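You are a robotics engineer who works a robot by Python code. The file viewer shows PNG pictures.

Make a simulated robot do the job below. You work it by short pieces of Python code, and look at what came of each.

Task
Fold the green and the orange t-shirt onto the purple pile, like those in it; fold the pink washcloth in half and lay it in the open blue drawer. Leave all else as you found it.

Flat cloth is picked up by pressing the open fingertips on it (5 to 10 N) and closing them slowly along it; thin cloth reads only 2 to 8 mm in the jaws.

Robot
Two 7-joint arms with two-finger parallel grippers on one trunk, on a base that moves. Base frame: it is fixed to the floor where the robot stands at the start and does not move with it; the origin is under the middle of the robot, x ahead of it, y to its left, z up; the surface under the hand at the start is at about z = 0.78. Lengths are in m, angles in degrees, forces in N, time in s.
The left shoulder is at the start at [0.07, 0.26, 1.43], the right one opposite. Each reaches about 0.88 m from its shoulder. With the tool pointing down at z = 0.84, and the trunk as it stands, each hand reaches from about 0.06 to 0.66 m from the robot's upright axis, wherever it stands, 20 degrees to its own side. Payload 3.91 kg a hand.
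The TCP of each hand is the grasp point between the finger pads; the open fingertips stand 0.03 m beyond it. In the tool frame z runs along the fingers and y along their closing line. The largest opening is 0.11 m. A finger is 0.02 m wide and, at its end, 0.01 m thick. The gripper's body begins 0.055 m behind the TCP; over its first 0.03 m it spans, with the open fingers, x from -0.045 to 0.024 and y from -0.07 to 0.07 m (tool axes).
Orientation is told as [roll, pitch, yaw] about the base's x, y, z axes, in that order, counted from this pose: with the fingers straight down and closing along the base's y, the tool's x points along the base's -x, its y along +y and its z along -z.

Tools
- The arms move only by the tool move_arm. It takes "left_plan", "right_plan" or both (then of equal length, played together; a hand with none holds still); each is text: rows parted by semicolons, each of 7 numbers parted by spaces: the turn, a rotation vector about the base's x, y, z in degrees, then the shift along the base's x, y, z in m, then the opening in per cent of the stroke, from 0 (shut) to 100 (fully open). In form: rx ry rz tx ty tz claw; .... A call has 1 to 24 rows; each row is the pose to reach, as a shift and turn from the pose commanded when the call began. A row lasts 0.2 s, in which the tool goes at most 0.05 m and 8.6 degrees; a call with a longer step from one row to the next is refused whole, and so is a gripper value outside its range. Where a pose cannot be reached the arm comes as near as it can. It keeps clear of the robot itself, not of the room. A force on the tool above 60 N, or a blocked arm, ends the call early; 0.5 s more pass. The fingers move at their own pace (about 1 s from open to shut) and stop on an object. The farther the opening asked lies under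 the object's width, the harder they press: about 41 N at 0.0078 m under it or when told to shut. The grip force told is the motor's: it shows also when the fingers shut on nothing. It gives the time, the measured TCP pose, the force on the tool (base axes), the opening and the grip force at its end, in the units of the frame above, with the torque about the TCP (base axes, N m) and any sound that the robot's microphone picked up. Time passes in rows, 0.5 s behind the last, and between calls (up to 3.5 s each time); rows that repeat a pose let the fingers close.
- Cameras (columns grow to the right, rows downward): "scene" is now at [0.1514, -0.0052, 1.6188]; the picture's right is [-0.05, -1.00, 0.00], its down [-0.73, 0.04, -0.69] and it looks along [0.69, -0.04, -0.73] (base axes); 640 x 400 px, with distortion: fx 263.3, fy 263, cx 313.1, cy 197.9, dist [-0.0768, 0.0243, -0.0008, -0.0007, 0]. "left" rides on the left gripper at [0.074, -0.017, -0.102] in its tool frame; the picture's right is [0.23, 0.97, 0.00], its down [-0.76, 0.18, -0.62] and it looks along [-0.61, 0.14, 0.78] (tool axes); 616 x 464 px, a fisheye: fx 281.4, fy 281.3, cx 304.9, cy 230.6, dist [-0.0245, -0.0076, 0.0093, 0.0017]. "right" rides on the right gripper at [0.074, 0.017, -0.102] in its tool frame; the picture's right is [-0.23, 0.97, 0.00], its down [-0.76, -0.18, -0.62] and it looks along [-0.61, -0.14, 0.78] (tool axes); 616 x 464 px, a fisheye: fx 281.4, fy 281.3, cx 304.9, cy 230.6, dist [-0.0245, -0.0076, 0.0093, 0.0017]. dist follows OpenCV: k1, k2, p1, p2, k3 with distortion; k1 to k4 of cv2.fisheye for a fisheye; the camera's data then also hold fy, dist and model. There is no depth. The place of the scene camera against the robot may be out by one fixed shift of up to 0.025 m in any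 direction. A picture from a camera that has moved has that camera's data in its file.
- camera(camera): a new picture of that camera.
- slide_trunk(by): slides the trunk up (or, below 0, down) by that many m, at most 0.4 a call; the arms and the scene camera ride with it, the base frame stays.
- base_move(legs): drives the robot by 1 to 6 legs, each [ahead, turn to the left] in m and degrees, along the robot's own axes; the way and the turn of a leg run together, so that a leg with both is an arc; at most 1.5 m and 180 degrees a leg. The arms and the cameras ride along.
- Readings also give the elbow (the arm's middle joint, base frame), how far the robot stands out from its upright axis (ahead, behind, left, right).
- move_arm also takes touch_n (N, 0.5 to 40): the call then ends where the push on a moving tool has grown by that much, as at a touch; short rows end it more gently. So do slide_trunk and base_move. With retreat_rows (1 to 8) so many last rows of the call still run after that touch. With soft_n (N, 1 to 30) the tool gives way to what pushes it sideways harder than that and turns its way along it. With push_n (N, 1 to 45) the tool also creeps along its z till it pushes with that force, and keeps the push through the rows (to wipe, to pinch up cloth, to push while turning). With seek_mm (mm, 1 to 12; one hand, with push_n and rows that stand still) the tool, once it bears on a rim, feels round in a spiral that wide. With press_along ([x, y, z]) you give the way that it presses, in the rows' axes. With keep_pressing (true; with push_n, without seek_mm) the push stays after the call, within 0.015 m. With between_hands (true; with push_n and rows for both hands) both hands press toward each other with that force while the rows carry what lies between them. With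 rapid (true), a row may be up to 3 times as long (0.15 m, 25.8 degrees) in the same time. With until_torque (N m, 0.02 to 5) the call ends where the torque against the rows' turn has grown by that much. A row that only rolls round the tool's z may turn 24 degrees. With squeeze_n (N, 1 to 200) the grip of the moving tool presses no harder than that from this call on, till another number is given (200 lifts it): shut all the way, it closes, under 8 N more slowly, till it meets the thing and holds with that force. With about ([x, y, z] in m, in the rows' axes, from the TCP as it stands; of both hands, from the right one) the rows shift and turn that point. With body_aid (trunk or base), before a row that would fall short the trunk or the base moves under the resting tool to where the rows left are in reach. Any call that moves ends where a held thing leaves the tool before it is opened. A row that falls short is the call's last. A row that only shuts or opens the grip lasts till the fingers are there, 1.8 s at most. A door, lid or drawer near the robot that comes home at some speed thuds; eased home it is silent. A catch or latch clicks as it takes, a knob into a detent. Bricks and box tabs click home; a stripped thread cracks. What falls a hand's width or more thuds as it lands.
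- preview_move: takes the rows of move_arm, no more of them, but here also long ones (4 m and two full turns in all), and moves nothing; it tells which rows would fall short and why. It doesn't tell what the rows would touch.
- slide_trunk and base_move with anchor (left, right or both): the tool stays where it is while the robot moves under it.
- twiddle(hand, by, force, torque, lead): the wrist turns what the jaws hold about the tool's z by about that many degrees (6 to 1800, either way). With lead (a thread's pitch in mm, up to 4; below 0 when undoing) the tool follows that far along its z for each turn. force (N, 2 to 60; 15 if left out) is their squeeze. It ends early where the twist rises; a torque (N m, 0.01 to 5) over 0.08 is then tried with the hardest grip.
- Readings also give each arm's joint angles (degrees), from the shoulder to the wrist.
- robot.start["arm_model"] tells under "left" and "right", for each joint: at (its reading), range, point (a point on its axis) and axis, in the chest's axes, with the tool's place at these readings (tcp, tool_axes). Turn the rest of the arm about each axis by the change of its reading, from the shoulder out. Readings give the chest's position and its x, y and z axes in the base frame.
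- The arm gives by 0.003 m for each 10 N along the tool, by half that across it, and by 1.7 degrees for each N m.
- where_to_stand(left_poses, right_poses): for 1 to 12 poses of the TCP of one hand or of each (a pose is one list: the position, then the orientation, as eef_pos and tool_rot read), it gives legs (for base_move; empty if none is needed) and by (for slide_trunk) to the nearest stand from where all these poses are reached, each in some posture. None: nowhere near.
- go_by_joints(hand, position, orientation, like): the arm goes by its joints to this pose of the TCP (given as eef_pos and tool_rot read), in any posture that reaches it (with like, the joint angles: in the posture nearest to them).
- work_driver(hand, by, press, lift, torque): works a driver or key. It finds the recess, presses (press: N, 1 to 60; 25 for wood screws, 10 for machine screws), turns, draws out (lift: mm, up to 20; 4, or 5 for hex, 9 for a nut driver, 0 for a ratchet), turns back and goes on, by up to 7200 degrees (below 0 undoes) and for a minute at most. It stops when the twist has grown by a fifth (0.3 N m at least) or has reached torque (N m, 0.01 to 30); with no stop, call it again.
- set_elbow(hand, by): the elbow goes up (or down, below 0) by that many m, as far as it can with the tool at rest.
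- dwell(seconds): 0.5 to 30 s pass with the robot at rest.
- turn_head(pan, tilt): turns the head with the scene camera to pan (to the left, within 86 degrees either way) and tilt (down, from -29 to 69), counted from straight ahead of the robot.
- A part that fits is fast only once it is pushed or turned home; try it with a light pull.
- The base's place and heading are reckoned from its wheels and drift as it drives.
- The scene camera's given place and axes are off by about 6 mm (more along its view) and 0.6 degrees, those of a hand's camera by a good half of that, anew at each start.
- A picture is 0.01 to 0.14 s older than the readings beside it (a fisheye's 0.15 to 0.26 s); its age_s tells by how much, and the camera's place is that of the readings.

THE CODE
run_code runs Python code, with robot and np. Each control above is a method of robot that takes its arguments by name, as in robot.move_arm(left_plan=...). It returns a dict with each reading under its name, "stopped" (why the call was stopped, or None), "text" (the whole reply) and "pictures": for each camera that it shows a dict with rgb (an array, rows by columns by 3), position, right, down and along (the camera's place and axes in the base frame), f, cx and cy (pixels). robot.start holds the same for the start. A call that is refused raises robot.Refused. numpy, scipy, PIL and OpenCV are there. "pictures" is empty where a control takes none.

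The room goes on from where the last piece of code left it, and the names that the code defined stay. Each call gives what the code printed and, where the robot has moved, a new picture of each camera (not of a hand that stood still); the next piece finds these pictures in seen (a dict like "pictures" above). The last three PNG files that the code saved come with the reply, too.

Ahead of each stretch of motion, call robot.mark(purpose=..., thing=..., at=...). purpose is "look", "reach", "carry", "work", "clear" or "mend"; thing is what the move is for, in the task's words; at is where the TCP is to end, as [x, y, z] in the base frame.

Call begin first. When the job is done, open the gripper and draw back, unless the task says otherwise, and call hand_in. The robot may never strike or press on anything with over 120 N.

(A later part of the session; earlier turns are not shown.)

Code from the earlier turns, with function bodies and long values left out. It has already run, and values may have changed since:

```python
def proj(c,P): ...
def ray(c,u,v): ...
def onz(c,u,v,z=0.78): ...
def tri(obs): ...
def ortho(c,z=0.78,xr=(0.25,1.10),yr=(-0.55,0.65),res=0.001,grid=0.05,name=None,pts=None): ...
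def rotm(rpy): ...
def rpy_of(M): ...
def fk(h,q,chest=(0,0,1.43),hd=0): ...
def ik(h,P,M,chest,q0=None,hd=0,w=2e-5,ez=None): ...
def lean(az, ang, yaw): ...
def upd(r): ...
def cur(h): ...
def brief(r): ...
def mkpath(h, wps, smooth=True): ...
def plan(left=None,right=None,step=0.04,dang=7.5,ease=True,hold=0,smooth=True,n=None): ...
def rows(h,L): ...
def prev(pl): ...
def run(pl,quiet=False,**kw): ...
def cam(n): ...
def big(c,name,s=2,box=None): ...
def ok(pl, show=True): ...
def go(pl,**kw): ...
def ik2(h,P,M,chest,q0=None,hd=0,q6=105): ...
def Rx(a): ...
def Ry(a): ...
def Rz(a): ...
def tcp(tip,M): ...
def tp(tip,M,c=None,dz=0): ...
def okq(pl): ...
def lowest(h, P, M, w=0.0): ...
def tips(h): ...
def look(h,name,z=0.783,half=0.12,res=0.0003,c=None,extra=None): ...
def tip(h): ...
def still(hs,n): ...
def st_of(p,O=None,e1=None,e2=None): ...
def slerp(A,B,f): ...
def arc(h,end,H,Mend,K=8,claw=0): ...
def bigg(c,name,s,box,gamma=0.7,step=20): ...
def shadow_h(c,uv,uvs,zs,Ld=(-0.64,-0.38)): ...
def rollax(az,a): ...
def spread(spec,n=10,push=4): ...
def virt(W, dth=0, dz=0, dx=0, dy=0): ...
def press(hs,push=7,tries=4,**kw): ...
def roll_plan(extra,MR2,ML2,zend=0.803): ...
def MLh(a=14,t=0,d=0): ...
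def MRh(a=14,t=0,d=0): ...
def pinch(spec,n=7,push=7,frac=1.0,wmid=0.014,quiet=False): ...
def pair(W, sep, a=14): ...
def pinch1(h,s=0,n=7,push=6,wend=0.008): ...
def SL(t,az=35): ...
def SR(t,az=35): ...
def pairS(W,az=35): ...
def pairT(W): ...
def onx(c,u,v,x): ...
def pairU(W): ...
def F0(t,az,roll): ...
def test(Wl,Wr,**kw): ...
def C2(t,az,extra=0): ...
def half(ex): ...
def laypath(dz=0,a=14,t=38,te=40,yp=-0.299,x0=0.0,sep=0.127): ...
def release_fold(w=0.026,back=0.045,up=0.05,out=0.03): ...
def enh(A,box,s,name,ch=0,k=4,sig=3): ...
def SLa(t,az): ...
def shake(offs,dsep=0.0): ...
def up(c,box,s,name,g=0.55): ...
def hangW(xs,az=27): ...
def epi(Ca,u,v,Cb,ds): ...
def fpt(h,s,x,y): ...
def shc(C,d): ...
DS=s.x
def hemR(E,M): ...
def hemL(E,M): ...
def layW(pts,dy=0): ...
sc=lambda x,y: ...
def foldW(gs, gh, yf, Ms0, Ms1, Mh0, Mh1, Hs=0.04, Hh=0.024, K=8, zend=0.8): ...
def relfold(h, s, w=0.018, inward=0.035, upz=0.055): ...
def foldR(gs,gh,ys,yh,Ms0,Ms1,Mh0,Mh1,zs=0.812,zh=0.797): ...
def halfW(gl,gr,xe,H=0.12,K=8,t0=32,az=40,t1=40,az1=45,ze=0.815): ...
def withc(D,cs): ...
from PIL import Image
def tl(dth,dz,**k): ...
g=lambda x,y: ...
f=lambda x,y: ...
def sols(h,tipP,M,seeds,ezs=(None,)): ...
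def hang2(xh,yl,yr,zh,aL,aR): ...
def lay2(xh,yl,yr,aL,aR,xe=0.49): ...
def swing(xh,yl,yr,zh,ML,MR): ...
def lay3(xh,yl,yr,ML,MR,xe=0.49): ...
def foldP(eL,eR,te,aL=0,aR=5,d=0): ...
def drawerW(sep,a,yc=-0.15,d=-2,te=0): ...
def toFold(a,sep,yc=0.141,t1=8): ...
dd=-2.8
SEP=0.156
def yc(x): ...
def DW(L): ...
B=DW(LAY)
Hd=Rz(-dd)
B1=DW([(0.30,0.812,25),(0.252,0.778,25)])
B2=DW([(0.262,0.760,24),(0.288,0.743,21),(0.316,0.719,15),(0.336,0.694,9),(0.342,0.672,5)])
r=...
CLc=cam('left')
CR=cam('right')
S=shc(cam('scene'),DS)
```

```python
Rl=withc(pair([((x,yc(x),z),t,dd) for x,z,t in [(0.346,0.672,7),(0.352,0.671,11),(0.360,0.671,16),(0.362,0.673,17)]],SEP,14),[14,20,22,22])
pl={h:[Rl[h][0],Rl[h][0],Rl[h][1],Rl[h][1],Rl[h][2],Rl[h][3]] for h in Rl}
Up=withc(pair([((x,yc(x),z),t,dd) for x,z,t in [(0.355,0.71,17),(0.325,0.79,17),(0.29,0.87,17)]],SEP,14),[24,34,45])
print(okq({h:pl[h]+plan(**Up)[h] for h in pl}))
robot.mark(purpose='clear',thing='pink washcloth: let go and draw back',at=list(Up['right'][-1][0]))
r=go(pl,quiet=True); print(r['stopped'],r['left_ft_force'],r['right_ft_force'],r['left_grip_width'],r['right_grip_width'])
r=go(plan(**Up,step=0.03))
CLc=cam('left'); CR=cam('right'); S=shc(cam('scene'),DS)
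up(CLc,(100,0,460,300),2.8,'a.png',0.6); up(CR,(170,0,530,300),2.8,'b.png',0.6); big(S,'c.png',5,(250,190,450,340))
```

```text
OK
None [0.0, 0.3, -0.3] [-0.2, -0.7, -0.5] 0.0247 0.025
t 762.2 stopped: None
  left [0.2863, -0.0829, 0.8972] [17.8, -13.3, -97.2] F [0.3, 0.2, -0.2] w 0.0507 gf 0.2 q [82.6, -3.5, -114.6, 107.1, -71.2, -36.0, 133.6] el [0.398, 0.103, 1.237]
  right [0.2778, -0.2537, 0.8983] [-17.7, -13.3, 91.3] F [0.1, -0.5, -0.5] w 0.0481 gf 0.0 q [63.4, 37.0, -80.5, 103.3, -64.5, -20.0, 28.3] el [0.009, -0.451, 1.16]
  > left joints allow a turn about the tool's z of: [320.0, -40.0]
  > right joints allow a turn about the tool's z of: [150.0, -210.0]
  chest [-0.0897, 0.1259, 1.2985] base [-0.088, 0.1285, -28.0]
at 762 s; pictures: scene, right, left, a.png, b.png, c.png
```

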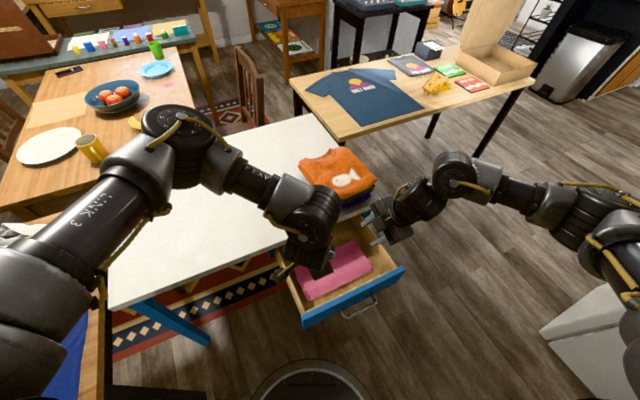

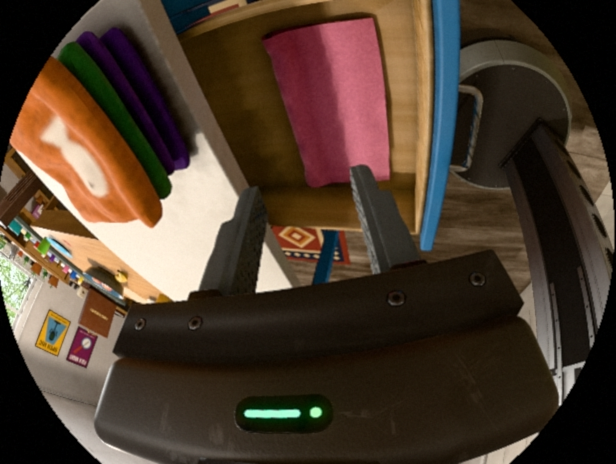

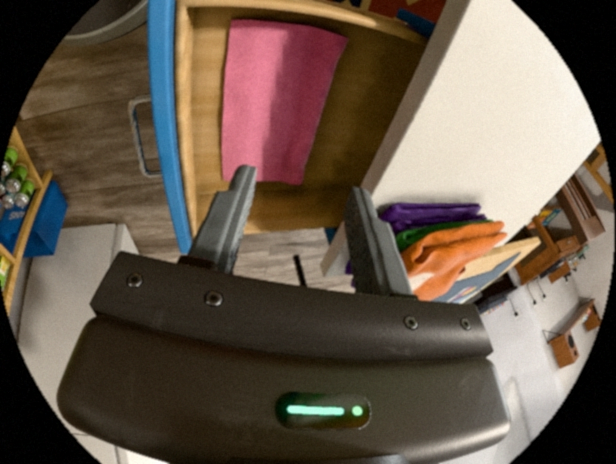

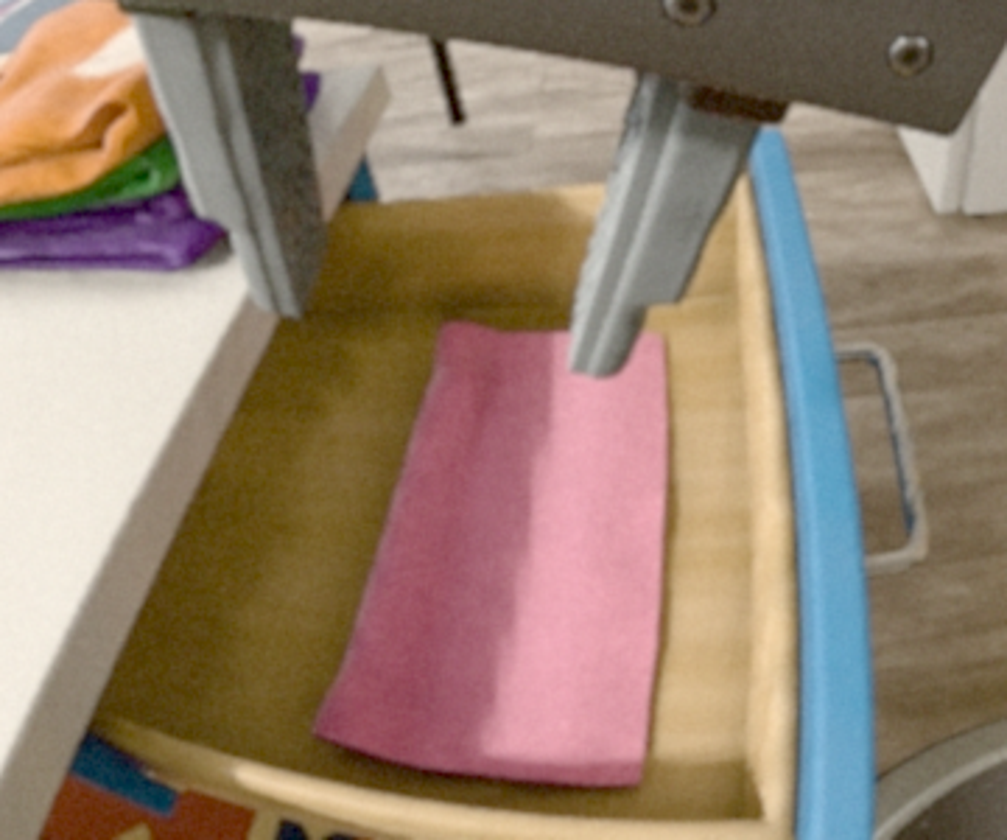

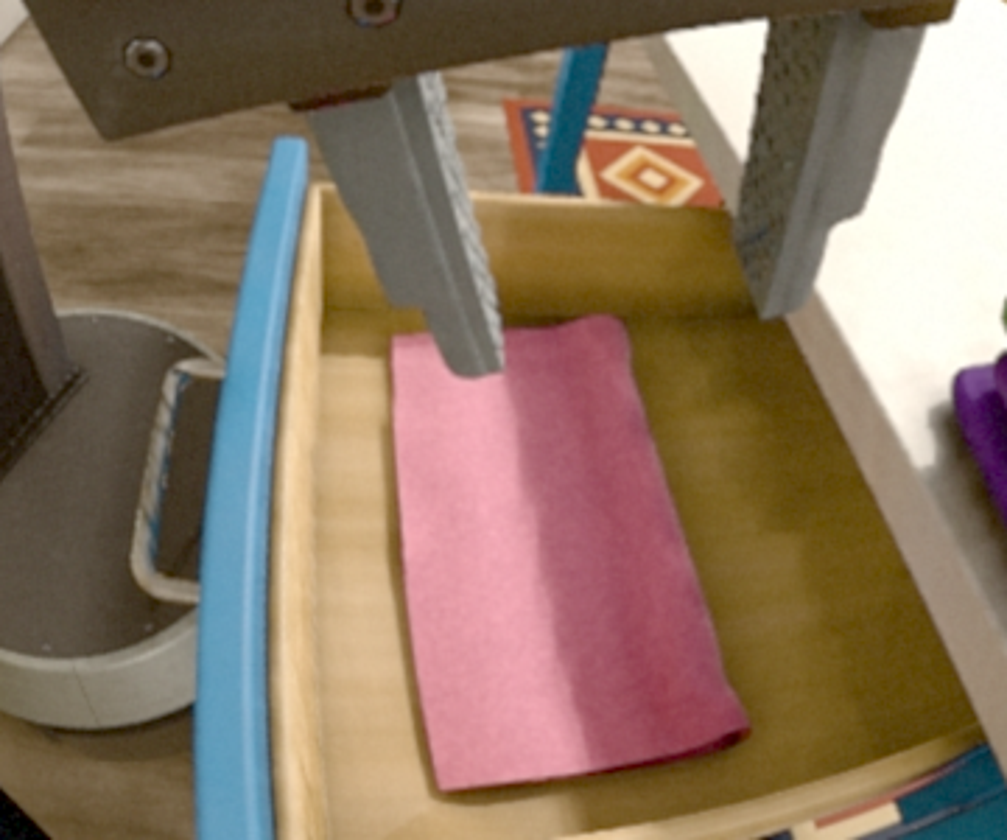

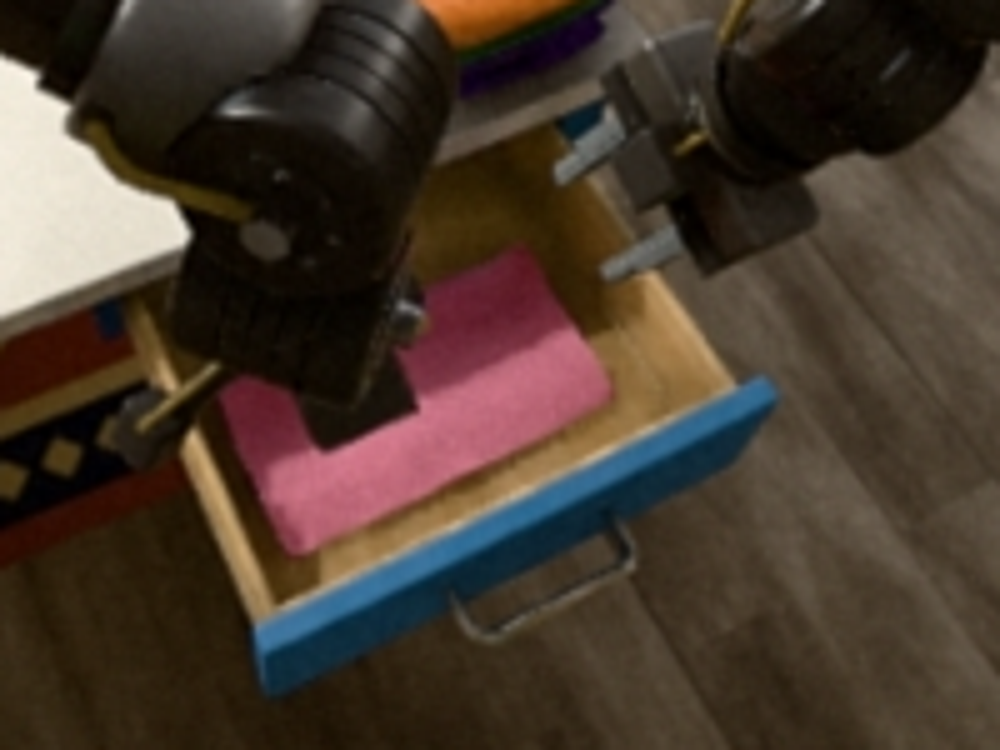

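```python
CLc=cam('left'); CR=cam('right'); S=shc(cam('scene'),DS)
a=ortho(CR,z=0.657,xr=(0.18,0.45),yr=(-0.35,0.01),res=0.0005,grid=0.02,name='a.png')
b=ortho(CLc,z=0.657,xr=(0.18,0.45),yr=(-0.35,0.01),res=0.0005,grid=0.02,name='b.png')
I=Image.new('RGB',(1440,540)); I.paste(Image.open('a.png'),(0,0)); I.paste(Image.open('b.png'),(720,0)); I=I.point(lambda v:int(255*(v/255)**0.7)); I.save('a.png')
up(CR,(0,10,230,260),3.6,'b.png',0.6); big(S,'c.png',8,(280,130,400,230))
print('corners',onz(CR,375,18,0.657),onz(CR,264,39,0.657),onz(CLc,231,19,0.657),onz(CLc,347,38,0.657))
```

```text
corners [ 0.25  -0.291  0.657] [ 0.379 -0.289  0.657] [ 0.259 -0.045  0.657] [ 0.391 -0.057  0.657]
at 762 s; pictures: a.png, b.png, c.png
```

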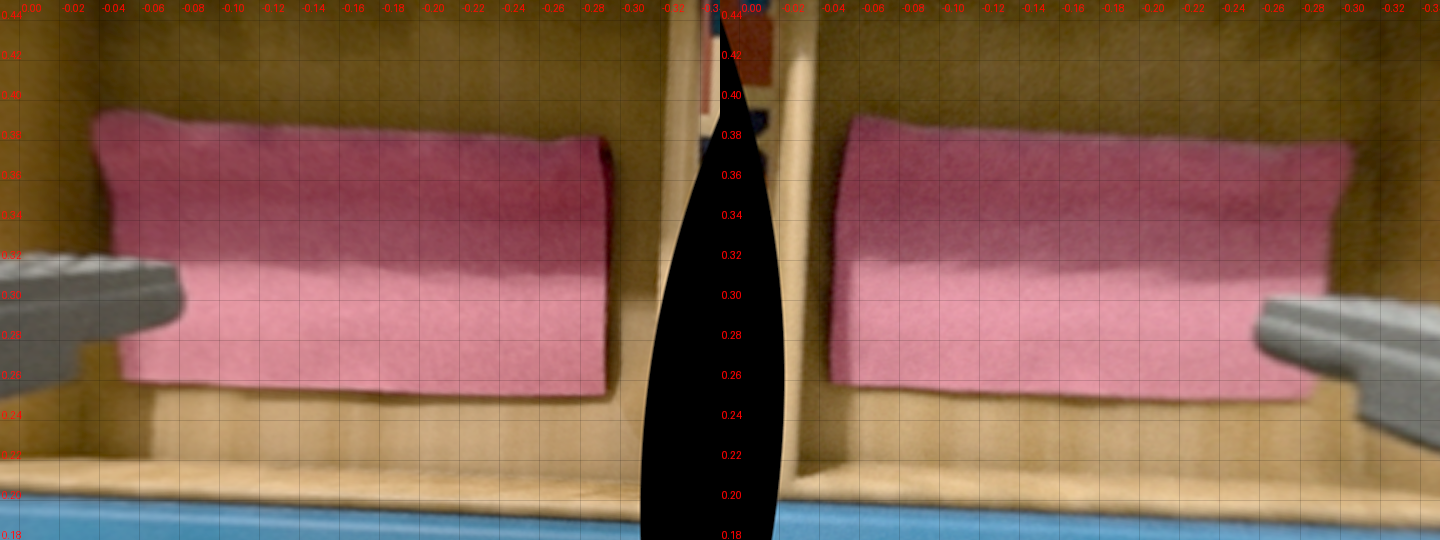

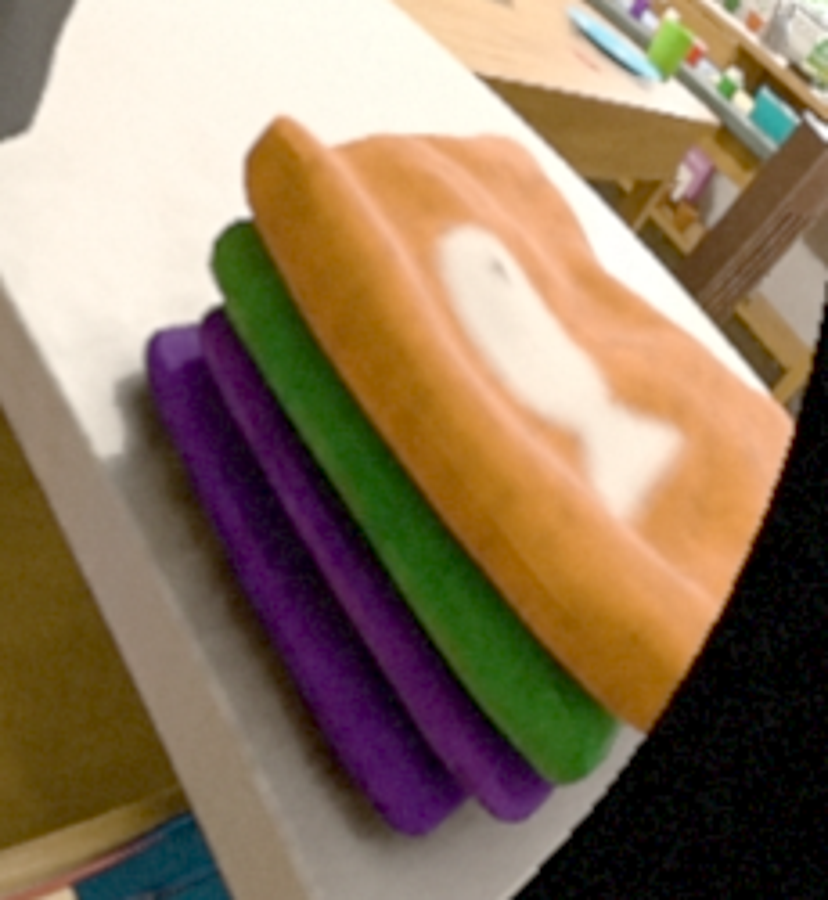

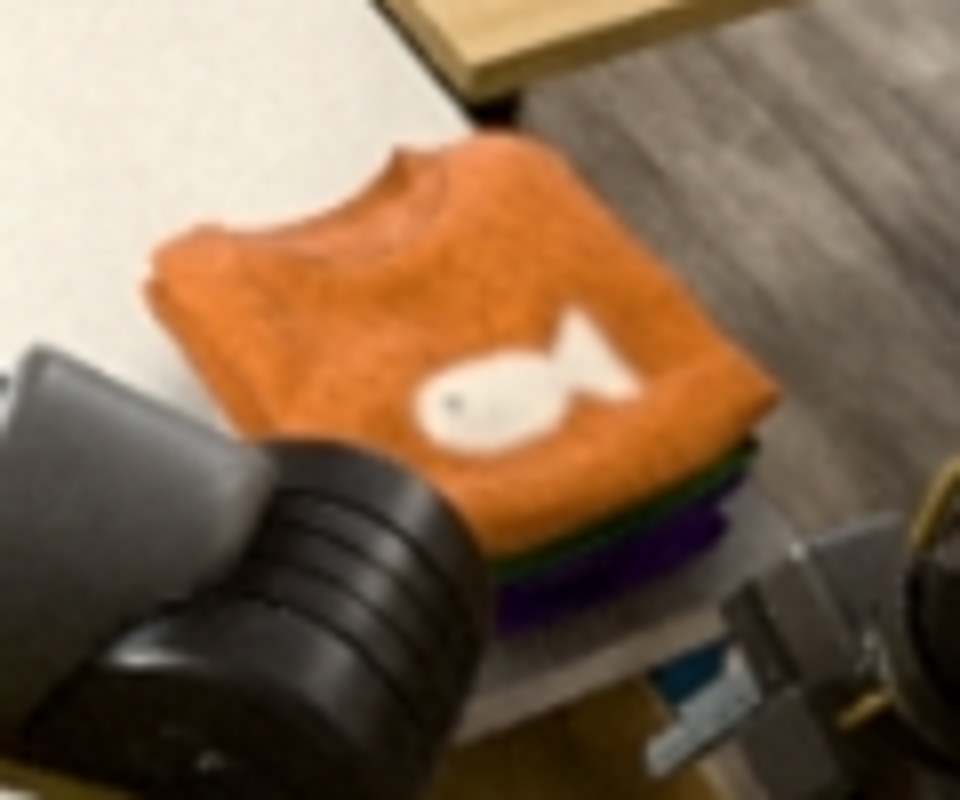

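Request:
hand_in()

```text
Handed in.
```

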